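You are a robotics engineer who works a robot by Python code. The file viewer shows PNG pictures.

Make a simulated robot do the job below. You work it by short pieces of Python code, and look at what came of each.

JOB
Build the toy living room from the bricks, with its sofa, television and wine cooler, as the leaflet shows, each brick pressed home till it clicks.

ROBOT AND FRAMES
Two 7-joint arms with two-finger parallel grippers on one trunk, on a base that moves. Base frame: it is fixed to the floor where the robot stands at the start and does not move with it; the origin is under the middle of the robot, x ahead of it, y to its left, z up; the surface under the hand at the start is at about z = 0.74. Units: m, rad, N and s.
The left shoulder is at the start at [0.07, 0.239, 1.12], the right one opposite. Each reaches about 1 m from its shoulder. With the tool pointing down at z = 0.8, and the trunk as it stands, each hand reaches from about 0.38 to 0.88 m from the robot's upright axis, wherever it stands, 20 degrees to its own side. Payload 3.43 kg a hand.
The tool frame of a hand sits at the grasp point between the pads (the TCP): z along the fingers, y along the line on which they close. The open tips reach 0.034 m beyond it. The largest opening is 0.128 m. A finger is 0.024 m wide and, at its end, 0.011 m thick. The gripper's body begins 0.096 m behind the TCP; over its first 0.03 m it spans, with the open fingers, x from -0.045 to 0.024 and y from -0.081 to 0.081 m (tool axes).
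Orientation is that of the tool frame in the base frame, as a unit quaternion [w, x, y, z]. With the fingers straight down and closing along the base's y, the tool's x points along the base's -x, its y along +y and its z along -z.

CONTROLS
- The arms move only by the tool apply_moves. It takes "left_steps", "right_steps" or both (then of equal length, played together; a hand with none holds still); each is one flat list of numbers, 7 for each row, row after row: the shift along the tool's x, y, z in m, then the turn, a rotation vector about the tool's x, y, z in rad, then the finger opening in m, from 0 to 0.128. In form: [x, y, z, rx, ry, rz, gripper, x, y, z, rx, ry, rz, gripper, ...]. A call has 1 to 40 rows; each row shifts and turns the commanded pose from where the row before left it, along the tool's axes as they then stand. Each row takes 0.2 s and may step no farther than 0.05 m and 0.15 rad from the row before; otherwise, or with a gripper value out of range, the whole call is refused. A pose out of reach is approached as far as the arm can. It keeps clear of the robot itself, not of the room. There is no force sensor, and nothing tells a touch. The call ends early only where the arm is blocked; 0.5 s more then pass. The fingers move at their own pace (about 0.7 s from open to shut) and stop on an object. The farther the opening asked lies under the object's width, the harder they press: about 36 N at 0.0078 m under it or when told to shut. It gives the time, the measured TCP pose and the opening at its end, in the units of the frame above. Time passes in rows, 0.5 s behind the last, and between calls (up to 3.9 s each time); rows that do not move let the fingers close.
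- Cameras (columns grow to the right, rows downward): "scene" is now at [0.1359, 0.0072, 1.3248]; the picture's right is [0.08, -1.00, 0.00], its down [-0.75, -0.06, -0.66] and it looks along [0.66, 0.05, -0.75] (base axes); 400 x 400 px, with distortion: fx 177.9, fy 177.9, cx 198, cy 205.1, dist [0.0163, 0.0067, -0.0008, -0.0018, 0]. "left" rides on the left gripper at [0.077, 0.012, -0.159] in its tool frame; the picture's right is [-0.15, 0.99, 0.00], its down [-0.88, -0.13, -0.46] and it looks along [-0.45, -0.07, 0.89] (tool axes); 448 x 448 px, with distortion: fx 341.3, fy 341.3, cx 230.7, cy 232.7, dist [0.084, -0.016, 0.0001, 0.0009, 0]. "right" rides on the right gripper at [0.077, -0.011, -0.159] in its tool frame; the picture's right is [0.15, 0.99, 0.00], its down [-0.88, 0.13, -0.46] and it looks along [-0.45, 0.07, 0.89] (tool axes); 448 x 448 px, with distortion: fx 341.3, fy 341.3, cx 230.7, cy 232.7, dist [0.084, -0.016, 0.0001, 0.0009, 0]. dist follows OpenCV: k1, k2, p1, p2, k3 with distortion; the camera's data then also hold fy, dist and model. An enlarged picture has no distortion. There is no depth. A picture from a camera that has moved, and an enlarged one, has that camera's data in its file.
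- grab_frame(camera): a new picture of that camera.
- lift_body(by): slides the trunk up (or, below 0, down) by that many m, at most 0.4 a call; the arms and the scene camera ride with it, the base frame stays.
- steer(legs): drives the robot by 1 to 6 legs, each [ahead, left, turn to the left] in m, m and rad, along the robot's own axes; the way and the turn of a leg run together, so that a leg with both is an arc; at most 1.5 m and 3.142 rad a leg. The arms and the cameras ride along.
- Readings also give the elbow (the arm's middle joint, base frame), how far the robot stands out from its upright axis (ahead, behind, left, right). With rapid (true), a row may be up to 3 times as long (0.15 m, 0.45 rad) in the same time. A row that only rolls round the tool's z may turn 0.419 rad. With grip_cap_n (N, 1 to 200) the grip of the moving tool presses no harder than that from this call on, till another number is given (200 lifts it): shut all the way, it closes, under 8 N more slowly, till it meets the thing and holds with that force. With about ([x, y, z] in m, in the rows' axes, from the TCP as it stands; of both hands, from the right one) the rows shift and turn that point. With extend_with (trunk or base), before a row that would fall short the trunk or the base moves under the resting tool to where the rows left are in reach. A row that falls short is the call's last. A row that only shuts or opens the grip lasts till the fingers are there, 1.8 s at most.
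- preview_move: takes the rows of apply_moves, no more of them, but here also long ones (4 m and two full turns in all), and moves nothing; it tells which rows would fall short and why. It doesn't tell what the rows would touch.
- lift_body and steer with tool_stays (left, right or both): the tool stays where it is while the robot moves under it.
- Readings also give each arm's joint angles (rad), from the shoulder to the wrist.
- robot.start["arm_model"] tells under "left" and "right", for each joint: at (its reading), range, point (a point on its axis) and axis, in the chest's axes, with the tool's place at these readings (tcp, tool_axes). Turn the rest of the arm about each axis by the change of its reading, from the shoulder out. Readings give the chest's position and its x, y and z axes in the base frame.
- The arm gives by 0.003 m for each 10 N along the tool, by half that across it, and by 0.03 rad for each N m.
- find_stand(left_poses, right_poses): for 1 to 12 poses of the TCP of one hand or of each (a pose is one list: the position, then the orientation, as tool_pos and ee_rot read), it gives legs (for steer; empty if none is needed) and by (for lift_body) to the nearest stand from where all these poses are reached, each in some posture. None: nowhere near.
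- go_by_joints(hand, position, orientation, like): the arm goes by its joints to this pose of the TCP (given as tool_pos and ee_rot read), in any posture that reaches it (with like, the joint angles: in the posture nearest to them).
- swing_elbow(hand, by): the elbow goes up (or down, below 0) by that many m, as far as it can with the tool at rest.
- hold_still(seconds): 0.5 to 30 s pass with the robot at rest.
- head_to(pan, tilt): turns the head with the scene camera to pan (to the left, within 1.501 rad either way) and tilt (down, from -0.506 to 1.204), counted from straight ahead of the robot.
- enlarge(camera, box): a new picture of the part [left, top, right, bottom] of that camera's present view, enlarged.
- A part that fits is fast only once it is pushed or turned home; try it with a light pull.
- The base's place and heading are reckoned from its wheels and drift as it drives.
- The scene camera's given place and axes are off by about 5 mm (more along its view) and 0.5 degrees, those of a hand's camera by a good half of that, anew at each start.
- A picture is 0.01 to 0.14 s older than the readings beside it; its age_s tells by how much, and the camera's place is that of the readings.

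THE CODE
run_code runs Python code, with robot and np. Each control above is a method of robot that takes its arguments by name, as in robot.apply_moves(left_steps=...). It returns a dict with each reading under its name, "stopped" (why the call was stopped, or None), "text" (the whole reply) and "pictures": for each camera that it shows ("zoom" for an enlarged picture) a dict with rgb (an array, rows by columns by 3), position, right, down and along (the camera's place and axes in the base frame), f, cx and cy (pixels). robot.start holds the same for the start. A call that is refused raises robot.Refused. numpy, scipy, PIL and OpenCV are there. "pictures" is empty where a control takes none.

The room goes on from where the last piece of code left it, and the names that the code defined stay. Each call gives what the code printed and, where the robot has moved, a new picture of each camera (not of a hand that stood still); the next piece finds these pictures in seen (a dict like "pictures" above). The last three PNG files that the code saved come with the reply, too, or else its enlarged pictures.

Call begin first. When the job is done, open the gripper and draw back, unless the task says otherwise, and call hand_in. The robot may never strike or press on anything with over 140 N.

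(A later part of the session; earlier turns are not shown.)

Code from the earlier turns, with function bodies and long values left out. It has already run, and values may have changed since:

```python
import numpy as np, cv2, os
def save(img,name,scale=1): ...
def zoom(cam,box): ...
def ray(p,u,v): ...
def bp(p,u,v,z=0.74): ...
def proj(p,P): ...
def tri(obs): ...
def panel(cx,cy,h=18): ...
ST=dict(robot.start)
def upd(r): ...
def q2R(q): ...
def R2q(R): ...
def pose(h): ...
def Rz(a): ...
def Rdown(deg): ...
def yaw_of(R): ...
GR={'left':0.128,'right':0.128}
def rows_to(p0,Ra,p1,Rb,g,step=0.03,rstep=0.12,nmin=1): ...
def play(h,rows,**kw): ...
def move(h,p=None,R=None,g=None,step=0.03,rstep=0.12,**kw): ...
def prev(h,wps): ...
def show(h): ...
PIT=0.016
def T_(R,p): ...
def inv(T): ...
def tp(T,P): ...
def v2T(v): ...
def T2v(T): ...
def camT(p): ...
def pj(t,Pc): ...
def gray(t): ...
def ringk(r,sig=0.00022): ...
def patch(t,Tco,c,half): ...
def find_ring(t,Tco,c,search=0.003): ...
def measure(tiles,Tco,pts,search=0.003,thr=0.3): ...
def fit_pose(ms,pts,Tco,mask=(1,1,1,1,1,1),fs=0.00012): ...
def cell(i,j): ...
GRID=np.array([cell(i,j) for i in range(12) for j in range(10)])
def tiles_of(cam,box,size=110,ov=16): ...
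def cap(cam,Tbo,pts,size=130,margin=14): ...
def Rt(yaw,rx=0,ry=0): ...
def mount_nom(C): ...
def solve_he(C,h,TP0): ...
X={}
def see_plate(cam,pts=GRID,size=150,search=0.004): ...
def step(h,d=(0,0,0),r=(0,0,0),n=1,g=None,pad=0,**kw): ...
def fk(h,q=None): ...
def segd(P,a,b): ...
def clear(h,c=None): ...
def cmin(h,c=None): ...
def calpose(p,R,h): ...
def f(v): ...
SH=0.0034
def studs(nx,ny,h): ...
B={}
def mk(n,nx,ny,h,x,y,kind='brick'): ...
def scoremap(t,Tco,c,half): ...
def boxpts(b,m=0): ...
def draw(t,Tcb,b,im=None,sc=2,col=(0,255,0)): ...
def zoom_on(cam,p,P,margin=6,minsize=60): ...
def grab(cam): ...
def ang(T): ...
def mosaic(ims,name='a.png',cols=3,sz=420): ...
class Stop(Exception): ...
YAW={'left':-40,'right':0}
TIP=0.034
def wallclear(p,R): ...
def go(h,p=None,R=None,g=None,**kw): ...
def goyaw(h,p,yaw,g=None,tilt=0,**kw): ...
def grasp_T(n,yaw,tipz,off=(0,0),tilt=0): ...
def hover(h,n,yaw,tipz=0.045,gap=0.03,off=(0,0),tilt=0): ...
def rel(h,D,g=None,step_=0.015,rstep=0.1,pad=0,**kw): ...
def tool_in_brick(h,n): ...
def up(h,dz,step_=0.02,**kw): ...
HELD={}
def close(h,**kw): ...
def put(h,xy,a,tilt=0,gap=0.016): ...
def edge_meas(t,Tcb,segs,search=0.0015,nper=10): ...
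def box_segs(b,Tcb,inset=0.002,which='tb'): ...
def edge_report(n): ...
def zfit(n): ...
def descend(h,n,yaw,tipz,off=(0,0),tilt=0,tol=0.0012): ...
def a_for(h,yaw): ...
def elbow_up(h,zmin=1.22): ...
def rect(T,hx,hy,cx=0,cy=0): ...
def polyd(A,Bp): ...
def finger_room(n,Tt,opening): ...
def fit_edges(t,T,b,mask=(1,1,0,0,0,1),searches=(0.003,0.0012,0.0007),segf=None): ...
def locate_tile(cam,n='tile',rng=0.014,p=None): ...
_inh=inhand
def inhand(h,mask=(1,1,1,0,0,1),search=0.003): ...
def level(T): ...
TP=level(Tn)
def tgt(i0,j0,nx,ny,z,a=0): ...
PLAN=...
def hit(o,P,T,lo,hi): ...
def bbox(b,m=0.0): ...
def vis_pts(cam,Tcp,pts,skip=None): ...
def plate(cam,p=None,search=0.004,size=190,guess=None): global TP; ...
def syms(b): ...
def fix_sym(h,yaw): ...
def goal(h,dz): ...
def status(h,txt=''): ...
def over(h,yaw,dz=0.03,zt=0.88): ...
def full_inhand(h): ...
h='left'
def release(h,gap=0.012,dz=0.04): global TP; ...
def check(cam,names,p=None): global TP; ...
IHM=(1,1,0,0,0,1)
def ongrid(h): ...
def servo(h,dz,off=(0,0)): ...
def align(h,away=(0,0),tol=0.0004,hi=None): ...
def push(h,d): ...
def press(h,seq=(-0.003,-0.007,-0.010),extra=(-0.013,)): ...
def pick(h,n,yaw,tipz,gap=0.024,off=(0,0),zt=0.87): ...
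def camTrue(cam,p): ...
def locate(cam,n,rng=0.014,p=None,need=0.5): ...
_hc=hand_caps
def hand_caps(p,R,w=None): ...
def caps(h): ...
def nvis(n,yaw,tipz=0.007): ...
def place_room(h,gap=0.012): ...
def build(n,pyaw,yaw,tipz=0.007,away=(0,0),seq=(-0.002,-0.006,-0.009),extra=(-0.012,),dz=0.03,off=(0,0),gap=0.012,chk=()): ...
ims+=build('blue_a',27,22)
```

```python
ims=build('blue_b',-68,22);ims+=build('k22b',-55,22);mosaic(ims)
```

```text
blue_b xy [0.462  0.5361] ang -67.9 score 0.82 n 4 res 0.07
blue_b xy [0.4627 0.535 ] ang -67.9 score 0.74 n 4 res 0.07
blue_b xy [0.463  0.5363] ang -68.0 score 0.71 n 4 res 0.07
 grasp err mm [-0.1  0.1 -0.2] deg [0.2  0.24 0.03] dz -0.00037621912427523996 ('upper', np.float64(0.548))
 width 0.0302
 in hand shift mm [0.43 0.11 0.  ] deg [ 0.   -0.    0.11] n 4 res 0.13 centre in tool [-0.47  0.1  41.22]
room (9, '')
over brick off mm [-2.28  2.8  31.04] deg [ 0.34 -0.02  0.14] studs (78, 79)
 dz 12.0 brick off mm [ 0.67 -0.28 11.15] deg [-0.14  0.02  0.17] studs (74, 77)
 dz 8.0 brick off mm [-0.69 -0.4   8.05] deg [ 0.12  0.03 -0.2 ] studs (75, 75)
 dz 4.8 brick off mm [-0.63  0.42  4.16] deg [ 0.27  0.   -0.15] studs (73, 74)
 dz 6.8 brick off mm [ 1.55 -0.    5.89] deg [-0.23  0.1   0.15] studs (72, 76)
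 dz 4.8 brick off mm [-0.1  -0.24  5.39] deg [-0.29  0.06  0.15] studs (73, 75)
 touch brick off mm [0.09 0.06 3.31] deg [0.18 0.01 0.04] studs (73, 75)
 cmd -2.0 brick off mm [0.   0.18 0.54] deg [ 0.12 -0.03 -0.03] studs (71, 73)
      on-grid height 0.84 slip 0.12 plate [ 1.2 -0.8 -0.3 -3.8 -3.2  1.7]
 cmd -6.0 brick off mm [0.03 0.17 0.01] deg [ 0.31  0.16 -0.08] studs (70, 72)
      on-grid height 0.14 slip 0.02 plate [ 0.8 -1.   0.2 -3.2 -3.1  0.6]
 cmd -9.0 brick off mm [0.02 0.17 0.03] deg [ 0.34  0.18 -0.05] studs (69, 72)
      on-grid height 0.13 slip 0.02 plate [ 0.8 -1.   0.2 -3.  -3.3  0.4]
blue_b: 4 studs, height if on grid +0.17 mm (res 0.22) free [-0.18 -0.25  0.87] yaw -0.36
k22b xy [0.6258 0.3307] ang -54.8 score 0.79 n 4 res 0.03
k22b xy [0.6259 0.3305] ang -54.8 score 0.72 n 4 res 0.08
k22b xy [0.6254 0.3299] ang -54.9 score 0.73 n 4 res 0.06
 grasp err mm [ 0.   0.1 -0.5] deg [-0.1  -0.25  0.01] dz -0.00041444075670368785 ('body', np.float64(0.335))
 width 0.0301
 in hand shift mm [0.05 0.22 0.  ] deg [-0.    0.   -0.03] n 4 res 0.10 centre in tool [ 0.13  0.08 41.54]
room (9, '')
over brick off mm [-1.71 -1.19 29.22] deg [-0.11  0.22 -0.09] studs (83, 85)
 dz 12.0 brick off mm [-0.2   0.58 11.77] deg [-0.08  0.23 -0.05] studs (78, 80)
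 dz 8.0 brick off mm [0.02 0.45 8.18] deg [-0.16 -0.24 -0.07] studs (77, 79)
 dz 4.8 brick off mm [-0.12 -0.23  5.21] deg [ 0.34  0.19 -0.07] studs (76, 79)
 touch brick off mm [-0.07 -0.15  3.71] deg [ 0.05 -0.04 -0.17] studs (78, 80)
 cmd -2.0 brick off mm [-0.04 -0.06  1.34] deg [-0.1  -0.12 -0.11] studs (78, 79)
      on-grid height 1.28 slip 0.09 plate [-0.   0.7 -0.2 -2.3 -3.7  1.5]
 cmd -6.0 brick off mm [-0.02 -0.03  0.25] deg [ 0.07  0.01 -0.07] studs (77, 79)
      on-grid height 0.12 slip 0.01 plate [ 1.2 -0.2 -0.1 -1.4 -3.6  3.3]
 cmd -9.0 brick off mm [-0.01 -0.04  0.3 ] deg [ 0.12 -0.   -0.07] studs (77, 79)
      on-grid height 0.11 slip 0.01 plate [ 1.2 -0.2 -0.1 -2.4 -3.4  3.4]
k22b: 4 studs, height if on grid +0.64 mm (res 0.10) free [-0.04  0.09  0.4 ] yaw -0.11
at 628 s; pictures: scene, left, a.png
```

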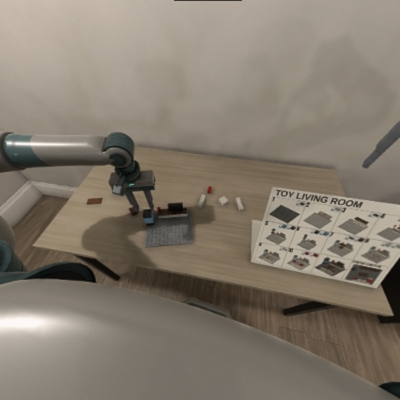

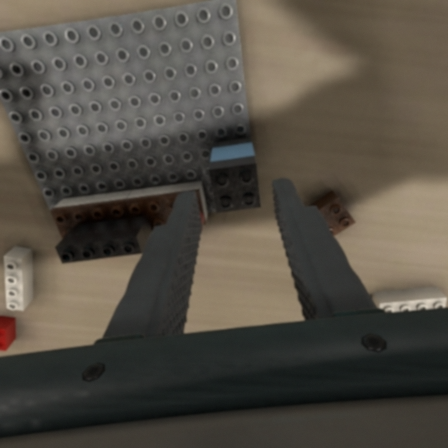

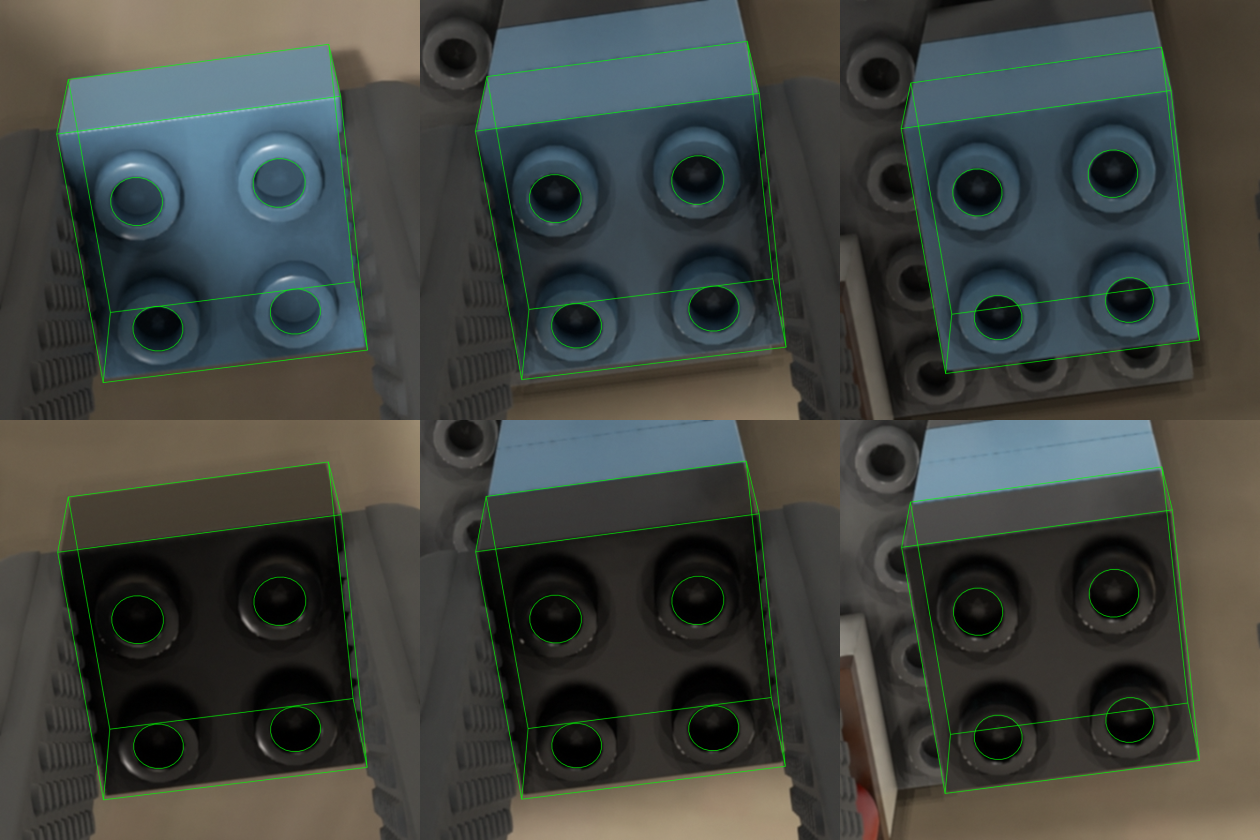

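```python
ims=build('br22',-37,-68)
def inhand(h,mask=(1,1,1,0,0,1),search=0.003):
    H=HELD[h];b=B[H['n']]
    if b['kind']!='tile': return _inh(h,mask,search)
    p=grab(h);T=inv(X[h])@H['T'];t=zoom_on(h,p,tp(camT(p)@T,boxpts(b)),8)
    def segf(P):
        q=tp(H['T'],P);return q[0]>0.016 or abs(q[1])<0.011
    T2,res,em=fit_edges(t,T,b,mask,(0.0012,0.0008,0.0006),segf);e=T2v(inv(T)@T2)
    print(' in hand shift mm',(e[:3]*1e3).round(2),'deg',np.degrees(e[3:]).round(2),'n',len(res),'res %.2f'%(np.median(abs(res))*1e3),'centre in tool',((X[h]@T2)[:3,3]*1e3).round(2))
    H['T']=X[h]@T2;return draw(t,T2,b),em
ims+=pick(h,'tile',-68,0.0018,zt=0.9);sv=HELD[h]['T'].copy();inhand(h);print(sv[:3,3],HELD[h]['T'][:3,3]);HELD[h]['T']=sv@v2T(T2v(inv(sv)@HELD[h]['T'])*0.5)
fix_sym(h,-68);print(place_room(h));over(h,-68,dz=0.02,zt=0.9);ims.append(inhand(h,IHM)[0]);mosaic(ims)
```

```text
br22 xy [0.4725 0.4239] ang -37.4 score 0.81 n 4 res 0.03
br22 xy [0.4719 0.4243] ang -37.4 score 0.74 n 4 res 0.05
br22 xy [0.4713 0.4244] ang -37.4 score 0.74 n 4 res 0.06
 grasp err mm [ 0.4 -0.1  0.4] deg [-0.19  0.12 -0.32] dz -0.0008316577624241928 ('body', np.float64(0.413))
 width 0.0307
 in hand shift mm [0.16 0.14 0.  ] deg [-0.   -0.    0.11] n 4 res 0.08 centre in tool [-0.6   0.09 40.63]
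room (9, '')
over brick off mm [ 1.25  2.55 29.27] deg [ 0.48  0.05 -0.08] studs (47, 49)
 dz 12.0 brick off mm [ 0.09  0.73 14.1 ] deg [-0.09  0.16 -0.1 ] studs (44, 46)
 dz 8.0 brick off mm [-0.19 -0.06  7.7 ] deg [-0.13  0.21 -0.1 ] studs (41, 43)
 dz 4.8 brick off mm [0.38 0.53 4.46] deg [ 0.2  -0.09 -0.12] studs (41, 43)
 dz 6.8 brick off mm [-0.16 -0.03  5.89] deg [-0.13 -0.24  0.28] studs (40, 42)
 touch brick off mm [ 0.11 -0.18  3.95] deg [0.1  0.07 0.06] studs (41, 43)
 cmd -2.0 brick off mm [0.24 0.01 2.82] deg [ 0.32  0.32 -0.1 ] studs (41, 43)
      on-grid height 3.64 slip 0.11 plate [-1.2  0.1 -0.2  0.8  0.8  0.5]
 cmd -6.0 brick off mm [0.22 0.04 0.61] deg [ 0.35  0.2  -0.18] studs (39, 41)
      on-grid height 1.28 slip 0.01 plate [-3.2 -1.2 -1.2  0.3 -0.8 -1.2]
 cmd -9.0 brick off mm [ 0.2   0.04 -0.13] deg [ 0.32  0.19 -0.17] studs (39, 41)
      on-grid height 0.50 slip 0.01 plate [-1.4 -1.1 -0.1 -1.7 -1.8 -1.3]
br22: 4 studs, height if on grid +0.26 mm (res 0.09) free [ 0.12 -0.05 -0.08] yaw -0.13
tile xy [0.4717 0.6311] ang -68.0 edges 54 55 rms 0.09
tile xy [0.4728 0.6307] ang -67.9 edges 39 39 rms 0.01
tile xy [0.4718 0.6314] ang -68.1 edges 53 54 rms 0.09
 grasp err mm [-0.9 -0.3 -1.4] deg [-0.09  0.08 -0.08] dz None ('upper', np.float64(0.552))
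 width 0.0307
 in hand shift mm [ 0.69 -0.32  0.  ] deg [-0.   -0.    0.27] n 31 res 0.04 centre in tool [ 0.17 -0.05 37.18]
 in hand shift mm [ 0.21  0.1  -0.76] deg [-0.    0.    0.04] n 32 res 0.01 centre in tool [-0.04  0.04 37.94]
[ 0.0002 -0.0001  0.0372] [-0.      0.      0.0379]
(np.float64(-0.1), 'br22')
over brick off mm [ 1.12 -0.53 18.13] deg [-0.15  0.1  -0.43] studs (41, 43)
 in hand shift mm [-0.07  0.25  0.  ] deg [0.   0.   0.13] n 30 res 0.03 centre in tool [ 0.13  0.25 37.56]
at 667 s; pictures: scene, left, a.png
```

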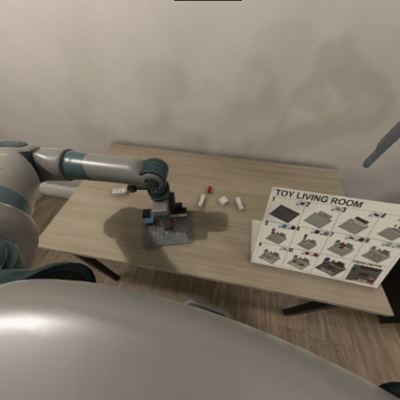

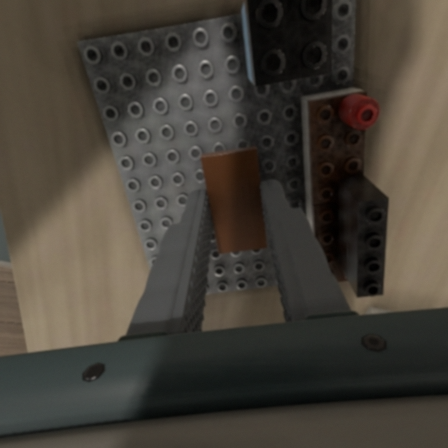

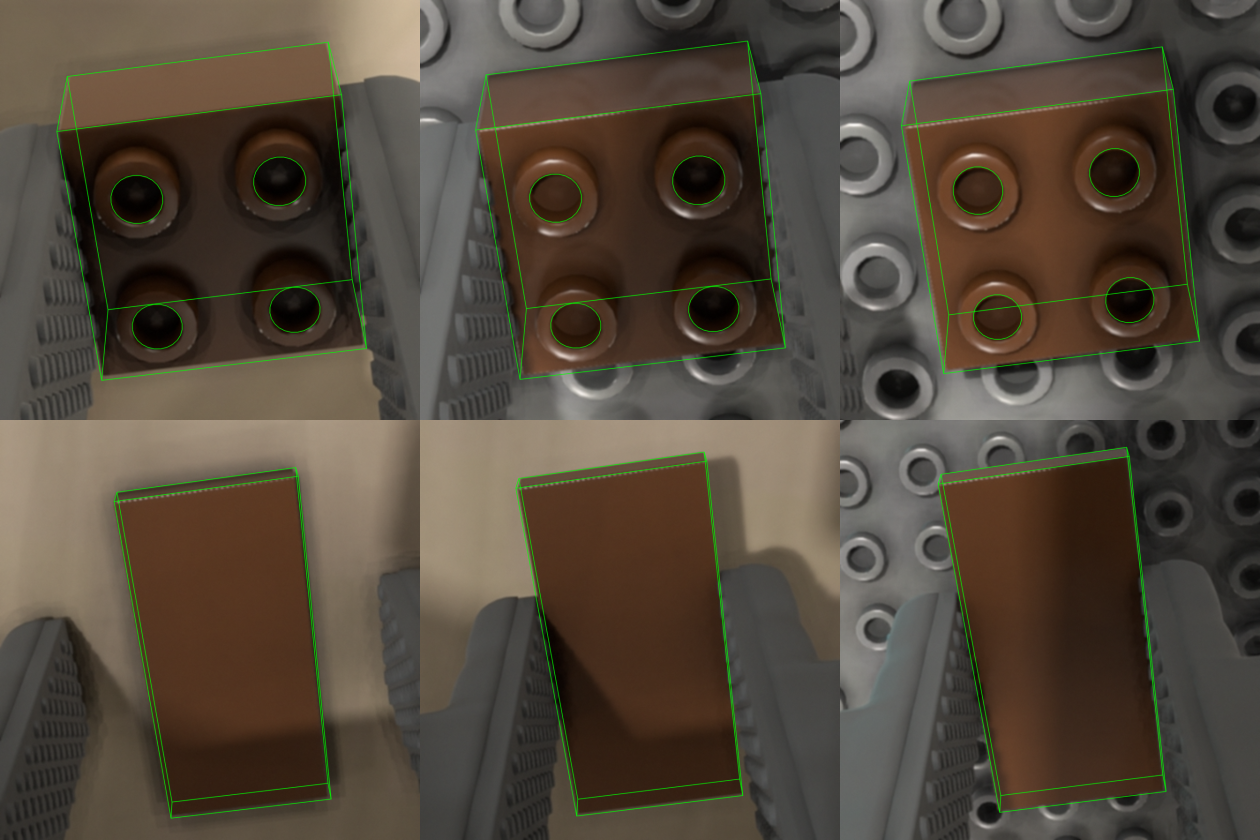

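```python
HELD[h]['T'][1,3]=0.00007;status(h)
align(h);press(h,(-0.002,-0.006,-0.009,-0.011),(-0.013,));ims=[push.im];release(h);ims+=check(h,['tile']);ims.append(zoom('scene',[145,205,185,245])['rgb']);mosaic(ims,sz=500)
```

```text
brick off mm [ 1.05 -0.46 18.14] deg [-0.15  0.1  -0.3 ] studs (41, 43)
 dz 12.0 brick off mm [-0.92  0.2  13.16] deg [-0.14  0.09 -0.29] studs (40, 42)
 dz 8.0 brick off mm [-0.58 -0.16  8.38] deg [0.26 0.08 0.23] studs (38, 40)
 dz 4.8 brick off mm [-0.29 -0.53  5.55] deg [0.25 0.07 0.24] studs (39, 41)
 dz 6.8 brick off mm [0.1  0.35 5.66] deg [-0.16  0.14 -0.21] studs (39, 41)
 touch brick off mm [-0.25  0.55  3.19] deg [-0.38 -0.3  -0.25] studs (40, 42)
 cmd -2.0 brick off mm [0.11 0.99 3.01] deg [-0.26 -0.2  -0.28] studs (39, 42)
      on-grid height nan slip 0.21 plate [ 0.3  0.2 -0.2 -0.2  0.5  3.3]
 cmd -6.0 brick off mm [0.14 0.92 2.9 ] deg [-0.38 -0.02 -0.39] studs (40, 42)
      on-grid height nan slip 0.04 plate [ 0.   0.2 -0.1  0.9 -0.3  3. ]
 cmd -9.0 brick off mm [ 0.6   0.25 -1.51] deg [-0.25 -0.18 -0.23] studs (39, 42)
      on-grid height nan slip 0.06 plate [ 0.3  0.7 -0.4  0.8 -0.8  2.3]
 cmd -11.0 brick off mm [ 0.59  0.28 -1.51] deg [-0.22 -0.19 -0.19] studs (39, 42)
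      on-grid height nan slip 0.04 plate [ 0.3  0.7 -0.4  0.4 -0.7  2.4]
at 677 s; pictures: scene, left, a.png
```

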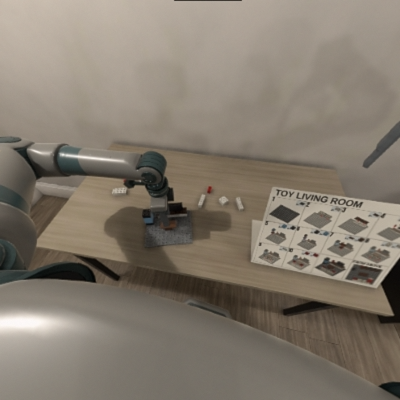

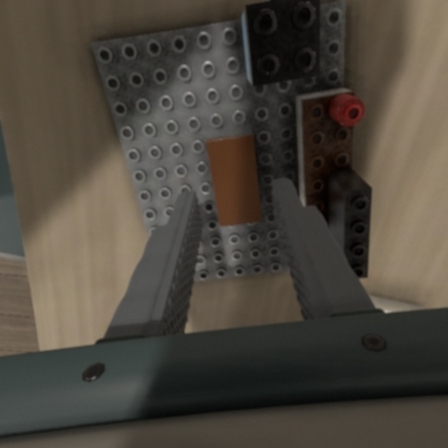

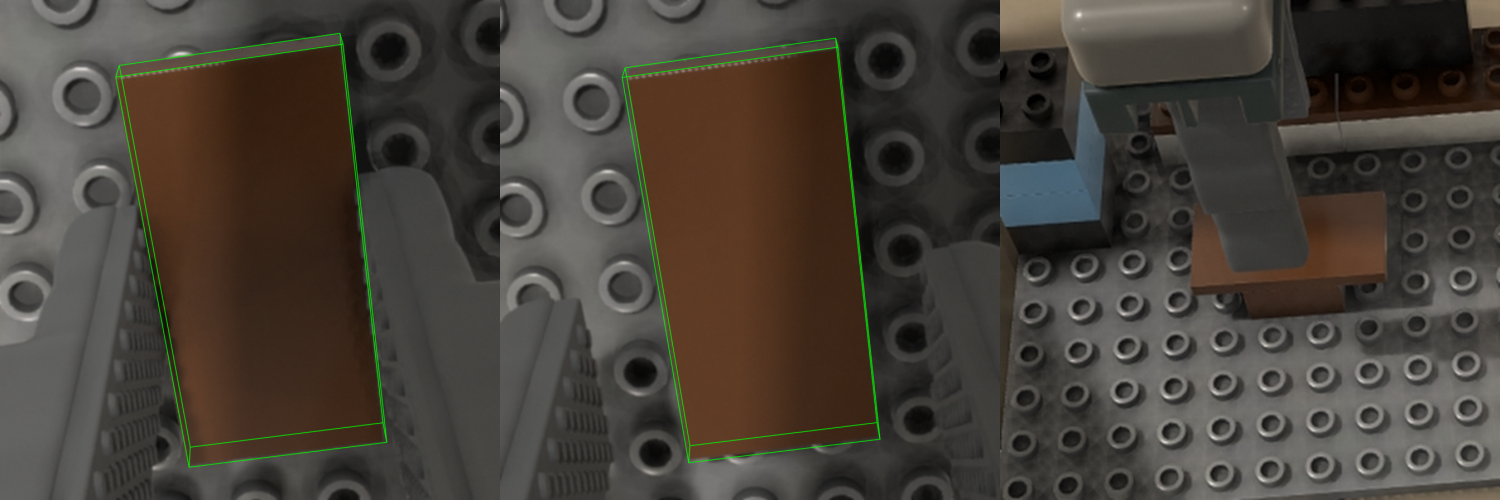

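```python
S8=(-0.003,-0.007,-0.010,-0.012)
ims=build('w24b',-68,-68,seq=S8,extra=(-0.015,));ims+=build('w24c',-68,-68,away=(1,0),dz=0.034,seq=S8,extra=(-0.015,),chk=['w24b']);mosaic(ims,cols=4,sz=380)
```

```text
w24b xy [0.6513 0.4517] ang -67.6 score 0.83 n 8 res 0.07
w24b xy [0.6517 0.4515] ang -67.6 score 0.75 n 8 res 0.13
w24b xy [0.6516 0.4517] ang -67.6 score 0.76 n 8 res 0.08
 grasp err mm [-0.1  0.1  0. ] deg [-0.13  0.    0.09] dz 0.000126810475004957 ('body', np.float64(0.472))
 width 0.0305
 in hand shift mm [0.1  0.27 0.  ] deg [-0.    0.   -0.01] n 8 res 0.14 centre in tool [ 0.02  0.03 40.97]
room (9, '')
over brick off mm [-0.12 -2.12 31.54] deg [ 0.2  -0.13  0.2 ] studs (37, 38)
 dz 12.0 brick off mm [-0.19  0.37 10.22] deg [ 0.15 -0.08 -0.29] studs (34, 36)
 dz 8.0 brick off mm [0.35 0.24 8.09] deg [ 0.16 -0.08 -0.11] studs (35, 36)
 dz 4.8 brick off mm [-0.01 -0.36  4.71] deg [-0.45  0.04  0.2 ] studs (31, 32)
 touch brick off mm [-0.08  0.05  3.79] deg [-0.09  0.05  0.11] studs (31, 32)
 cmd -3.0 brick off mm [-0.13  0.02  3.25] deg [0.2  0.12 0.07] studs (32, 32)
      on-grid height 3.13 slip 0.06 plate [ 0.6  1.1 -0.4 -1.6 -1.3 -0.7]
 cmd -7.0 brick off mm [-0.14  0.03  1.34] deg [ 0.21  0.13 -0.01] studs (31, 32)
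      on-grid height 1.20 slip 0.00 plate [-0.2 -0.1 -2.1 -5.9 -0.2  0.4]
 cmd -10.0 brick off mm [-0.13  0.02  0.28] deg [ 0.05  0.13 -0.02] studs (31, 32)
      on-grid height 0.14 slip 0.00 plate [-0.2 -0.1 -0.9 -3.  -0.2  0.6]
 cmd -12.0 brick off mm [-0.12  0.04  0.21] deg [ 0.07  0.16 -0.01] studs (31, 32)
      on-grid height 0.10 slip 0.00 plate [-0.1 -0.1 -0.8 -3.2 -0.7  0.4]
w24b: 8 studs, height if on grid +0.13 mm (res 0.07) free [0.03 0.04 0.06] yaw -0.04
w24c xy [0.5524 0.5419] ang -68.1 score 0.81 n 8 res 0.07
w24c xy [0.5522 0.5409] ang -68.1 score 0.74 n 8 res 0.07
w24c xy [0.5518 0.541 ] ang -68.1 score 0.73 n 8 res 0.09
 grasp err mm [ 0.1 -0.8 -0.3] deg [-0.35  0.06 -0.2 ] dz -0.0005039982016682432 ('upper', np.float64(0.548))
 width 0.0305
 in hand shift mm [ 0.68 -0.61  0.  ] deg [-0.   -0.    0.53] n 8 res 0.13 centre in tool [-0.79 -0.03 41.31]
room (9, '')
over brick off mm [-2.18 -0.67 34.46] deg [0.18 0.1  0.3 ] studs (29, 33)
 dz 26.0 brick off mm [ 2.22  0.28 25.97] deg [ 0.17  0.18 -0.09] studs (25, 29)
 dz 12.0 brick off mm [ 1.54 -1.02 10.95] deg [ 0.07 -0.31 -0.22] studs (22, 27)
 dz 8.5 brick off mm [0.28 0.2  8.84] deg [0.12 0.23 0.28] studs (23, 29)
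 dz 4.8 brick off mm [ 0.71 -0.07  5.21] deg [ 0.06 -0.14 -0.1 ] studs (21, 27)
 dz 6.8 brick off mm [0.36 0.53 4.97] deg [ 0.02 -0.2  -0.21] studs (22, 28)
 dz 4.8 brick off mm [0.02 0.29 5.46] deg [-0.03  0.05  0.21] studs (22, 28)
 touch brick off mm [0.4  0.06 2.88] deg [-0.    0.21  0.34] studs (22, 28)
 cmd -3.0 brick off mm [0.38 0.04 2.06] deg [-0.11  0.08  0.07] studs (22, 28)
      on-grid height 3.03 slip 0.04 plate [ 0.2 -0.1 -0.4 -2.2 -1.4 -2.8]
 cmd -7.0 brick off mm [ 0.37  0.03 -0.1 ] deg [-0.04  0.12  0.03] studs (21, 27)
      on-grid height 0.88 slip 0.02 plate [ 0.3 -0.8 -0.5 -4.2 -0.3 -1.6]
 cmd -10.0 brick off mm [ 0.37  0.02 -0.55] deg [-0.03  0.12  0.04] studs (22, 27)
      on-grid height 0.45 slip 0.00 plate [-0.5  1.8 -0.7  0.7 -2.3 -2.3]
 cmd -12.0 brick off mm [ 0.37  0.06 -0.9 ] deg [ 0.13 -0.3   0.01] studs (21, 27)
      on-grid height -0.21 slip 0.01 plate [ 1.1  0.6  0.7 -3.1  2.8 -0.7]
w24c: 8 studs, height if on grid -0.02 mm (res 0.08) free [ 0.1   0.04 -0.27] yaw 0.05
w24b: 8 studs, height if on grid +0.55 mm (res 0.22) free [ 0.13 -0.05 -0.26] yaw 0.03
at 727 s; pictures: scene, left, a.png
```

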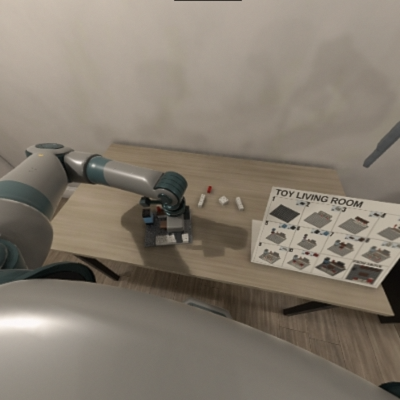

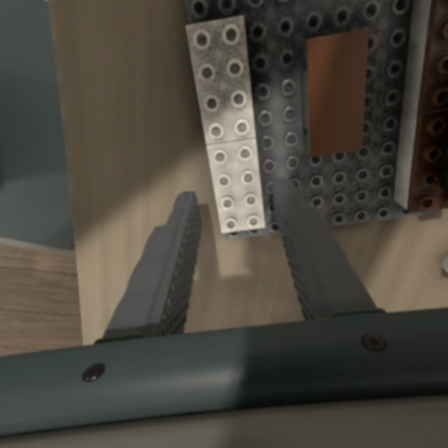

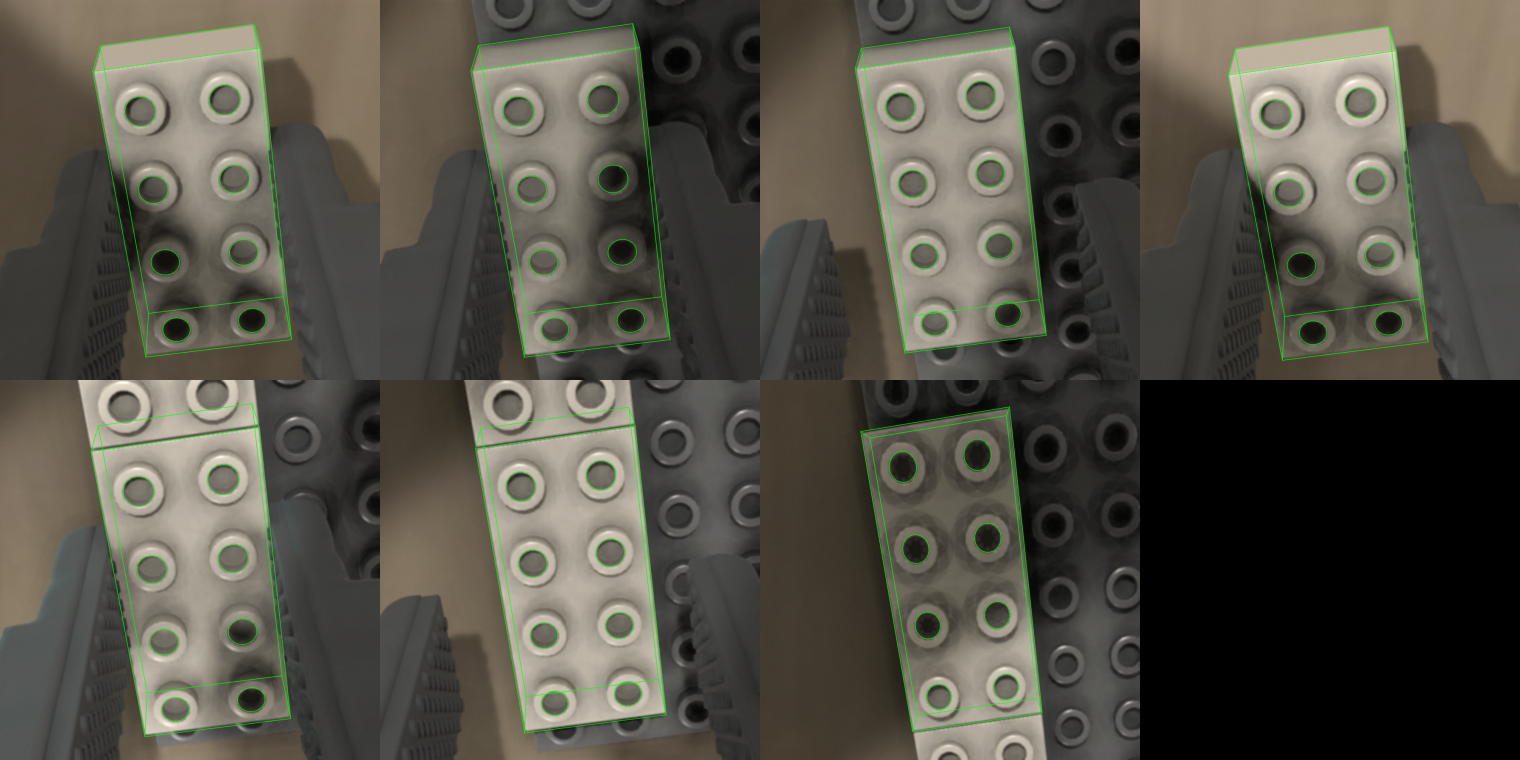

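```python
GRID0=GRID.copy()
def refresh():
    global GRID
    GRID=np.vstack([GRID0]+[tp(PLAN[m],B[m]['st']) for m in['w24b','w24c','w22','pl_a','pl_b'] if B[m].get('placed')])
refresh()
goyaw(h,pose(h)[0]*[1,1,0]+[0,0,0.91],-68);goyaw(h,[0.64,0.04,0.9],-68,g=0.11,pad=1);print(cmin(h))
ims=[locate(h,'w22')]
for n in['w14a','w14b','red12']:
    try: ims.append(locate(h,n))
    except Stop as e: print(e)
for y in(22,-158): print(y,nvis('w22',y))
mosaic(ims,cols=4,sz=350)
```

```text
('body', np.float64(0.055))
w22 xy [0.6416 0.0478] ang -37.2 score 0.87 n 4 res 0.03
w14a xy [ 0.6438 -0.0267] ang 26.1 score 0.89 n 4 res 0.09
w14b xy [0.6113 0.1454] ang -179.7 score 0.74 n 2 res 0.02
not found w14b
red12 xy [0.6887 0.1279] ang -0.3 score 0.90 n 2 res 0.02
22 (30, 'every row is in reach')
-158 (55, 'every row is in reach')
at 731 s; pictures: scene, left, fail.png, a.png
```

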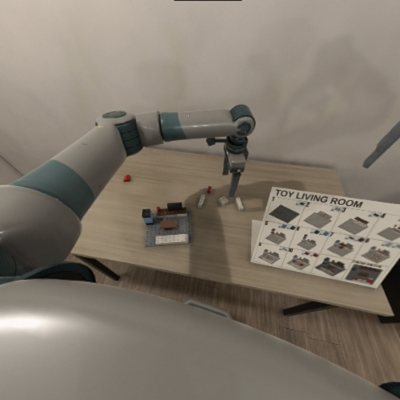

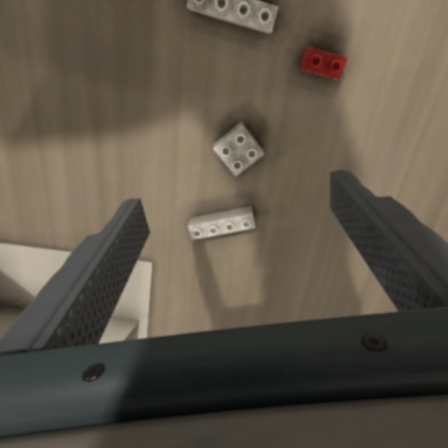

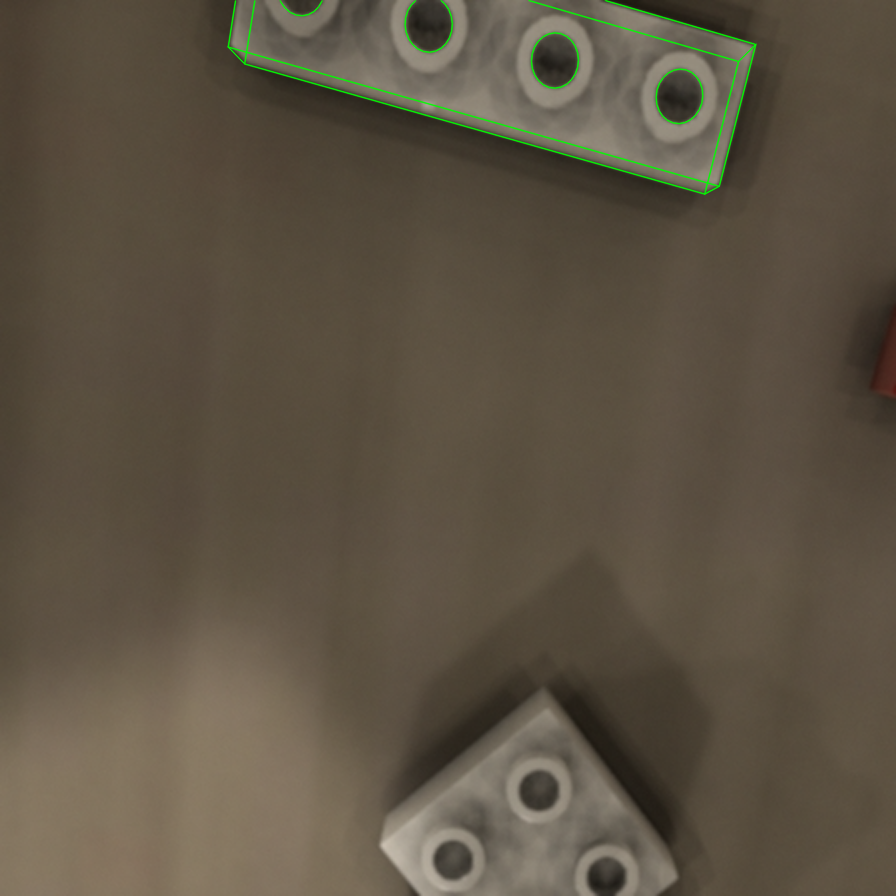

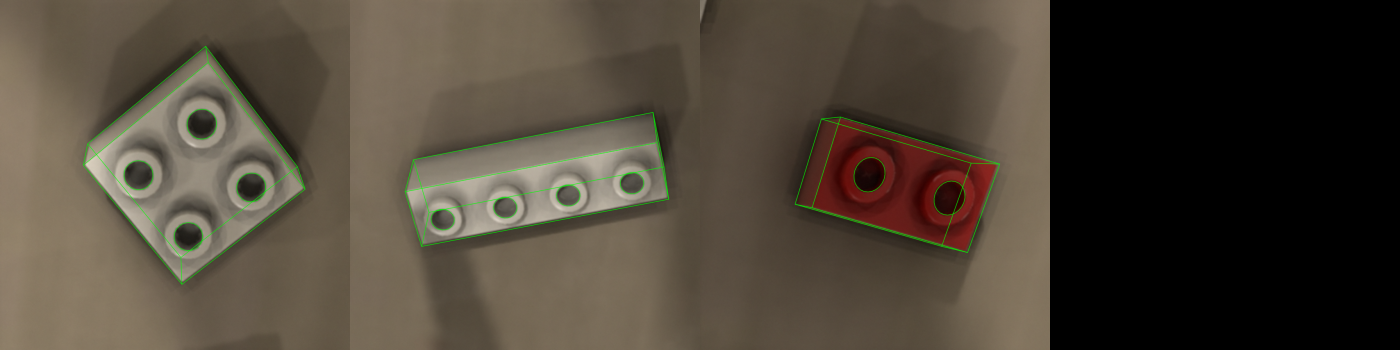

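```python
ims=build('w22',-127,-158,away=(0,1),dz=0.036,seq=(-0.002,-0.006,-0.009,-0.011),extra=(-0.013,),chk=['w24c']);refresh();mosaic(ims,cols=2)
```

```text
w22 xy [0.6418 0.0487] ang -37.0 score 0.85 n 4 res 0.03
w22 xy [0.6417 0.0492] ang -37.2 score 0.76 n 4 res 0.03
w22 xy [0.6429 0.0486] ang -37.1 score 0.74 n 4 res 0.08
 grasp err mm [0.5 0.1 1. ] deg [ 0.2  -0.    0.05] dz -0.000963043324454238 ('fore', np.float64(0.108))
 width 0.0306
 in hand shift mm [ 0.14 -0.37  0.  ] deg [-0.    0.    0.23] n 4 res 0.12 centre in tool [-0.87  0.17 40.04]
room (np.float64(2.5), 'tile')
over brick off mm [ 1.13 -0.74 36.83] deg [ 0.21 -0.25  0.17] studs (57, 63)
 dz 26.0 brick off mm [ 0.01  2.1  26.87] deg [ 0.14  0.3  -0.34] studs (56, 62)
 dz 12.0 brick off mm [ 0.09  2.67 10.58] deg [-0.45 -0.09  0.19] studs (52, 58)
 dz 8.5 brick off mm [0.86 0.55 8.51] deg [ 0.08 -0.07  0.15] studs (56, 59)
 dz 4.8 brick off mm [ 0.83 -0.47  4.95] deg [ 0.06 -0.06 -0.23] studs (54, 57)
 dz 6.8 brick off mm [-0.73  0.18  5.51] deg [-0.   -0.04 -0.05] studs (56, 58)
 dz 4.8 brick off mm [-0.83  0.3   5.54] deg [-0.02  0.02  0.26] studs (54, 58)
 dz 6.8 brick off mm [0.01 0.53 5.61] deg [-0.05  0.01  0.09] studs (56, 58)
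 dz 4.8 brick off mm [0.46 0.43 6.13] deg [-0.07  0.05 -0.21] studs (55, 57)
 dz 6.8 brick off mm [ 0.56 -0.57  6.43] deg [-0.05  0.05  0.09] studs (55, 57)
 touch brick off mm [ 0.11 -0.25  3.54] deg [-0.11  0.04  0.1 ] studs (55, 57)
 cmd -2.0 brick off mm [ 0.13 -0.24  2.72] deg [0.07 0.   0.12] studs (54, 57)
      on-grid height 3.26 slip 0.02 plate [-0.7 -0.2  0.5  0.7  2.7 -7.3]
 cmd -6.0 brick off mm [ 0.11 -0.24 -0.13] deg [-0.    0.01  0.13] studs (53, 55)
      on-grid height 0.35 slip 0.00 plate [ 0.4 -0.7 -0.8  0.9  1.6 -7.5]
 cmd -9.0 brick off mm [ 0.11 -0.26 -0.18] deg [-0.09 -0.07  0.12] studs (53, 55)
      on-grid height 0.27 slip 0.00 plate [ 0.4 -0.6 -0.7  1.5  2.5 -7.5]
 cmd -11.0 brick off mm [ 0.11 -0.24 -0.19] deg [-0.09 -0.07  0.11] studs (52, 54)
      on-grid height 0.23 slip 0.01 plate [ 0.4 -0.6 -0.7  1.5  2.2 -7.5]
w22: 4 studs, height if on grid +0.26 mm (res 0.11) free [0.09 0.03 0.38] yaw 0.05
w24c: 5 studs, height if on grid +0.03 mm (res 0.03) free [0.02 0.1  0.23] yaw 0.03
at 758 s; pictures: scene, left, a.png
```

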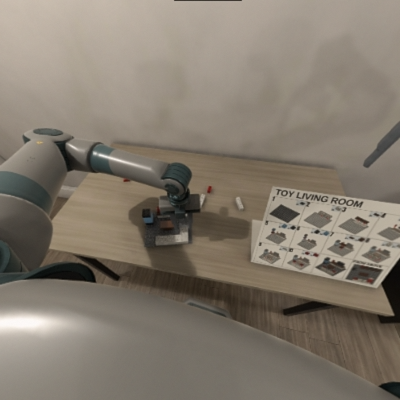

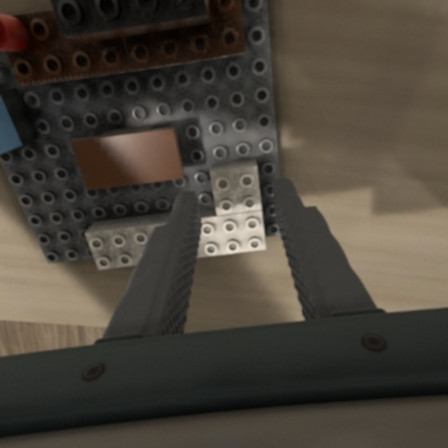

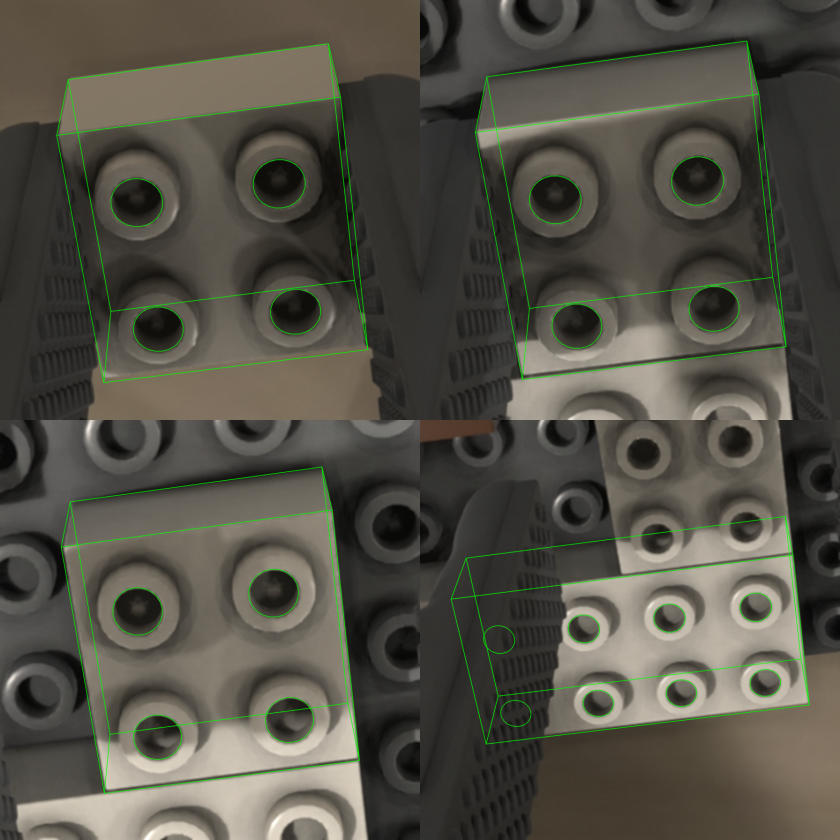

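```python
_hc2=hand_caps
def hand_caps(p,R,w=None):
    c=_hc2(p,R,w);T=T_(R,p);f=lambda *v:tp(T,np.array(v,float));c['box']=(f(-.05,0,-.13),f(-.05,0,-.19),0.035);return c
PLAN['w14a'],PLAN['w14b']=PLAN['w14b'],PLAN['w14a']
goyaw(h,pose(h)[0]*[1,1,0]+[0,0,0.9],YAW[h]);goyaw(h,[0.52,0.18,0.9],-80)
ims=build('w14b',0,-68,seq=(-0.002,-0.006,-0.009,-0.011),extra=(-0.013,));mosaic(ims)
goyaw(h,pose(h)[0]*[1,1,0]+[0,0,0.9],-68);goyaw(h,[0.65,0.1,0.9],-154,g=0.04);show(h)
for z in(0.9,0.85,0.78): print({k:float(v) for k,v in clear(h,hand_caps(np.array([0.644,-0.027,z]),Rt(-154))).items()})
```

```text
w14b xy [0.6118 0.1469] ang -179.9 score 0.85 n 4 res 0.07
w14b xy [0.6122 0.1447] ang -179.8 score 0.77 n 4 res 0.13
w14b xy [0.6116 0.1463] ang -179.7 score 0.78 n 4 res 0.06
 grasp err mm [ 0.1 -1.  -1.8] deg [-0.3  -0.14  0.28] dz -0.00032636949451392283 ('body', np.float64(0.151))
 width 0.0141
 in hand shift mm [0.33 0.8  0.  ] deg [-0.    0.    0.11] n 4 res 0.34 centre in tool [ 0.34 -0.02 42.84]
room (9, '')
Traceback (most recent call last):
  File "code46", line 46, in over
    goyaw(h,[T[0,3],T[1,3],max(zt,T[2,3])],y);go(h,T[:3,3],T[:3,:3],pad=1);return status(h,'over')
    ~~~~~^^^^^^^^^^^^^^^^^^^^^^^^^^^^^^^^^^^^
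  File "code30", line 15, in goyaw
    for k in range(1,n+1): go(h,p0+(np.array(p)-p0)*k/n,Rt(y0+(yaw-y0)*k/n,0,tilt),g,**kw);YAW[h]=y0+(yaw-y0)*k/n
                           ~~^^^^^^^^^^^^^^^^^^^^^^^^^^^^^^^^^^^^^^^^^^^^^^^^^^^^^^^^^^^^^
  File "code30", line 11, in go
    return _go(h,p,R,g,**kw)
  File "code25", line 13, in go
    if 'every row is in reach' not in t: raise Stop(t)
                                         ^^^^^^^^^^^^^
Stop: left hand would fall short: row 11 (row 11: joint 4 at its end (1 is at the shoulder); short by 0.011 m and 0.052 rad; the last pose is in reach with the trunk moved by 0.05 m; with extend_with the robot looks for a place from which the rows are in reach)
at 773 s; pictures: scene, left, 2557_zoom.png, 2560_zoom.png, 2564_zoom.png
```

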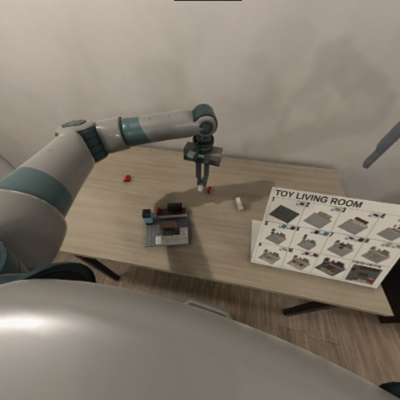

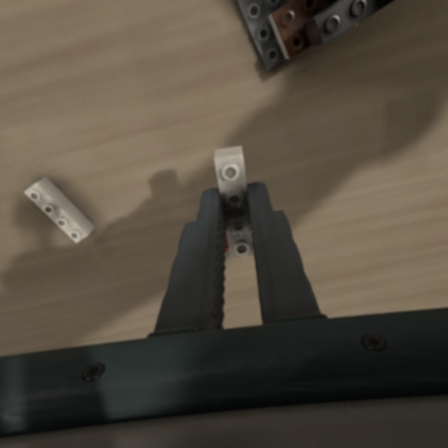

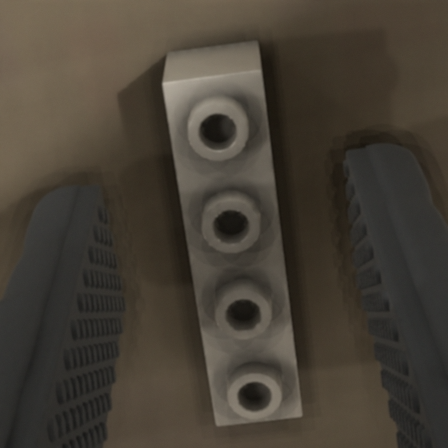

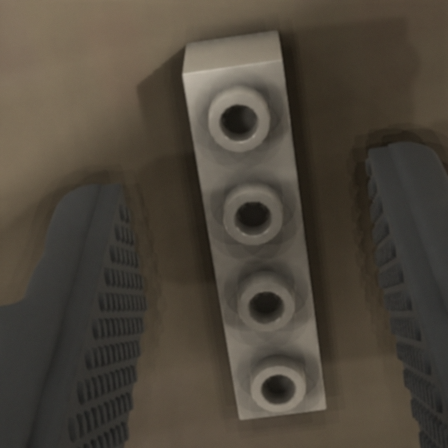

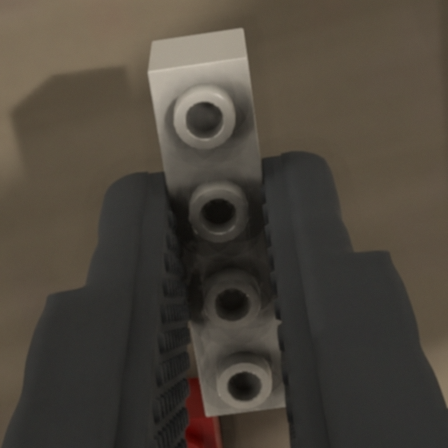

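```python
upd(robot.lift_body(by=0.06));show(h)
over(h,-68,dz=0.03,zt=0.9);show(h);ims=[inhand(h,IHM)[0]];status(h);align(h);press(h,(-0.002,-0.006,-0.009,-0.011),(-0.013,));ims.append(push.im);release(h);ims+=check(h,['w14b']);mosaic(ims)
goyaw(h,pose(h)[0]*[1,1,0]+[0,0,0.9],-68);goyaw(h,[0.65,0.1,0.9],-154,g=0.04);show(h)
for z in(0.9,0.85,0.78): print({k:float(v) for k,v in clear(h,hand_caps(np.array([0.644,-0.027,z]),Rt(-154))).items()})
```

```text
left pos [0.6128 0.1442 0.9608] yaw 0.23 tilt [-0.23  0.11] w 0.0141 q [1.285, 0.56, -1.368, 1.738, 1.339, -1.658, 1.157] elb [0.4429, 0.44, 1.1784]
over brick off mm [-2.7   0.7  28.47] deg [ 0.29  0.24 -0.04] studs (50, 50)
left pos [0.3671 0.2336 0.8374] yaw -69.13 tilt [0.51 0.34] w 0.0141 q [1.014, 0.929, -1.649, 2.393, 0.944, -1.475, 0.312] elb [0.3162, 0.5612, 1.1266]
 in hand shift mm [ 0.02 -0.07 -0.  ] deg [ 0.   -0.   -0.22] n 4 res 0.22 centre in tool [ 0.31 -0.09 42.84]
 brick off mm [-2.68  0.63 28.46] deg [ 0.29  0.24 -0.26] studs (50, 50)
 dz 12.0 brick off mm [ 0.21 -1.54 10.82] deg [ 0.17 -0.18 -0.24] studs (40, 41)
 dz 8.0 brick off mm [ 0.39 -0.26  8.13] deg [ 0.14 -0.13  0.23] studs (41, 41)
 dz 4.8 brick off mm [-0.44 -0.21  5.15] deg [-0.26  0.47  0.27] studs (37, 37)
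 dz 6.8 brick off mm [0.03 0.1  6.85] deg [ 0.09 -0.05 -0.24] studs (42, 42)
 touch brick off mm [ 0.13 -0.    3.52] deg [-0.02 -0.09 -0.11] studs (37, 37)
 cmd -2.0 brick off mm [ 0.15 -0.03  2.44] deg [ 0.21 -0.1  -0.04] studs (38, 38)
      on-grid height 3.02 slip 0.03 plate [ 1.1 -0.8  0.1 -1.5  0.1  1.3]
 cmd -6.0 brick off mm [ 0.15  0.   -0.32] deg [ 0.05 -0.09 -0.05] studs (38, 38)
      on-grid height 0.26 slip 0.01 plate [ 1.  -1.2 -0.2 -2.8 -0.2 -1.1]
 cmd -9.0 brick off mm [ 0.16  0.01 -0.36] deg [ 0.06 -0.08 -0.04] studs (38, 38)
      on-grid height 0.24 slip 0.00 plate [ 1.1 -1.2 -0.3 -2.9 -0.3 -1.1]
 cmd -11.0 brick off mm [ 0.15  0.01 -0.36] deg [ 0.05 -0.08 -0.04] studs (38, 38)
      on-grid height 0.25 slip 0.00 plate [ 1.1 -1.2 -0.3 -2.8 -0.2 -1.1]
w14b: 4 studs, height if on grid +0.00 mm (res 0.09) free [-0.12  0.06  0.34] yaw -0.09
left pos [0.6498 0.0979 0.8998] yaw -153.87 tilt [ 0.03 -0.11] w 0.0405 q [1.358, 0.424, -1.625, 1.513, 1.384, -1.414, -1.569] elb [0.4685, 0.3858, 1.1938]
{'wrist': 0.064, 'body': 0.065, 'cam': 0.106, 'f1': 0.099, 'f2': 0.107, 'box': 0.038}
{'wrist': 0.06, 'body': 0.069, 'cam': 0.087, 'f1': 0.109, 'f2': 0.117, 'box': 0.031}
{'wrist': 0.06, 'body': 0.101, 'cam': 0.094, 'f1': 0.143, 'f2': 0.147, 'box': 0.037}
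at 794 s; pictures: scene, right, left, a.png
```

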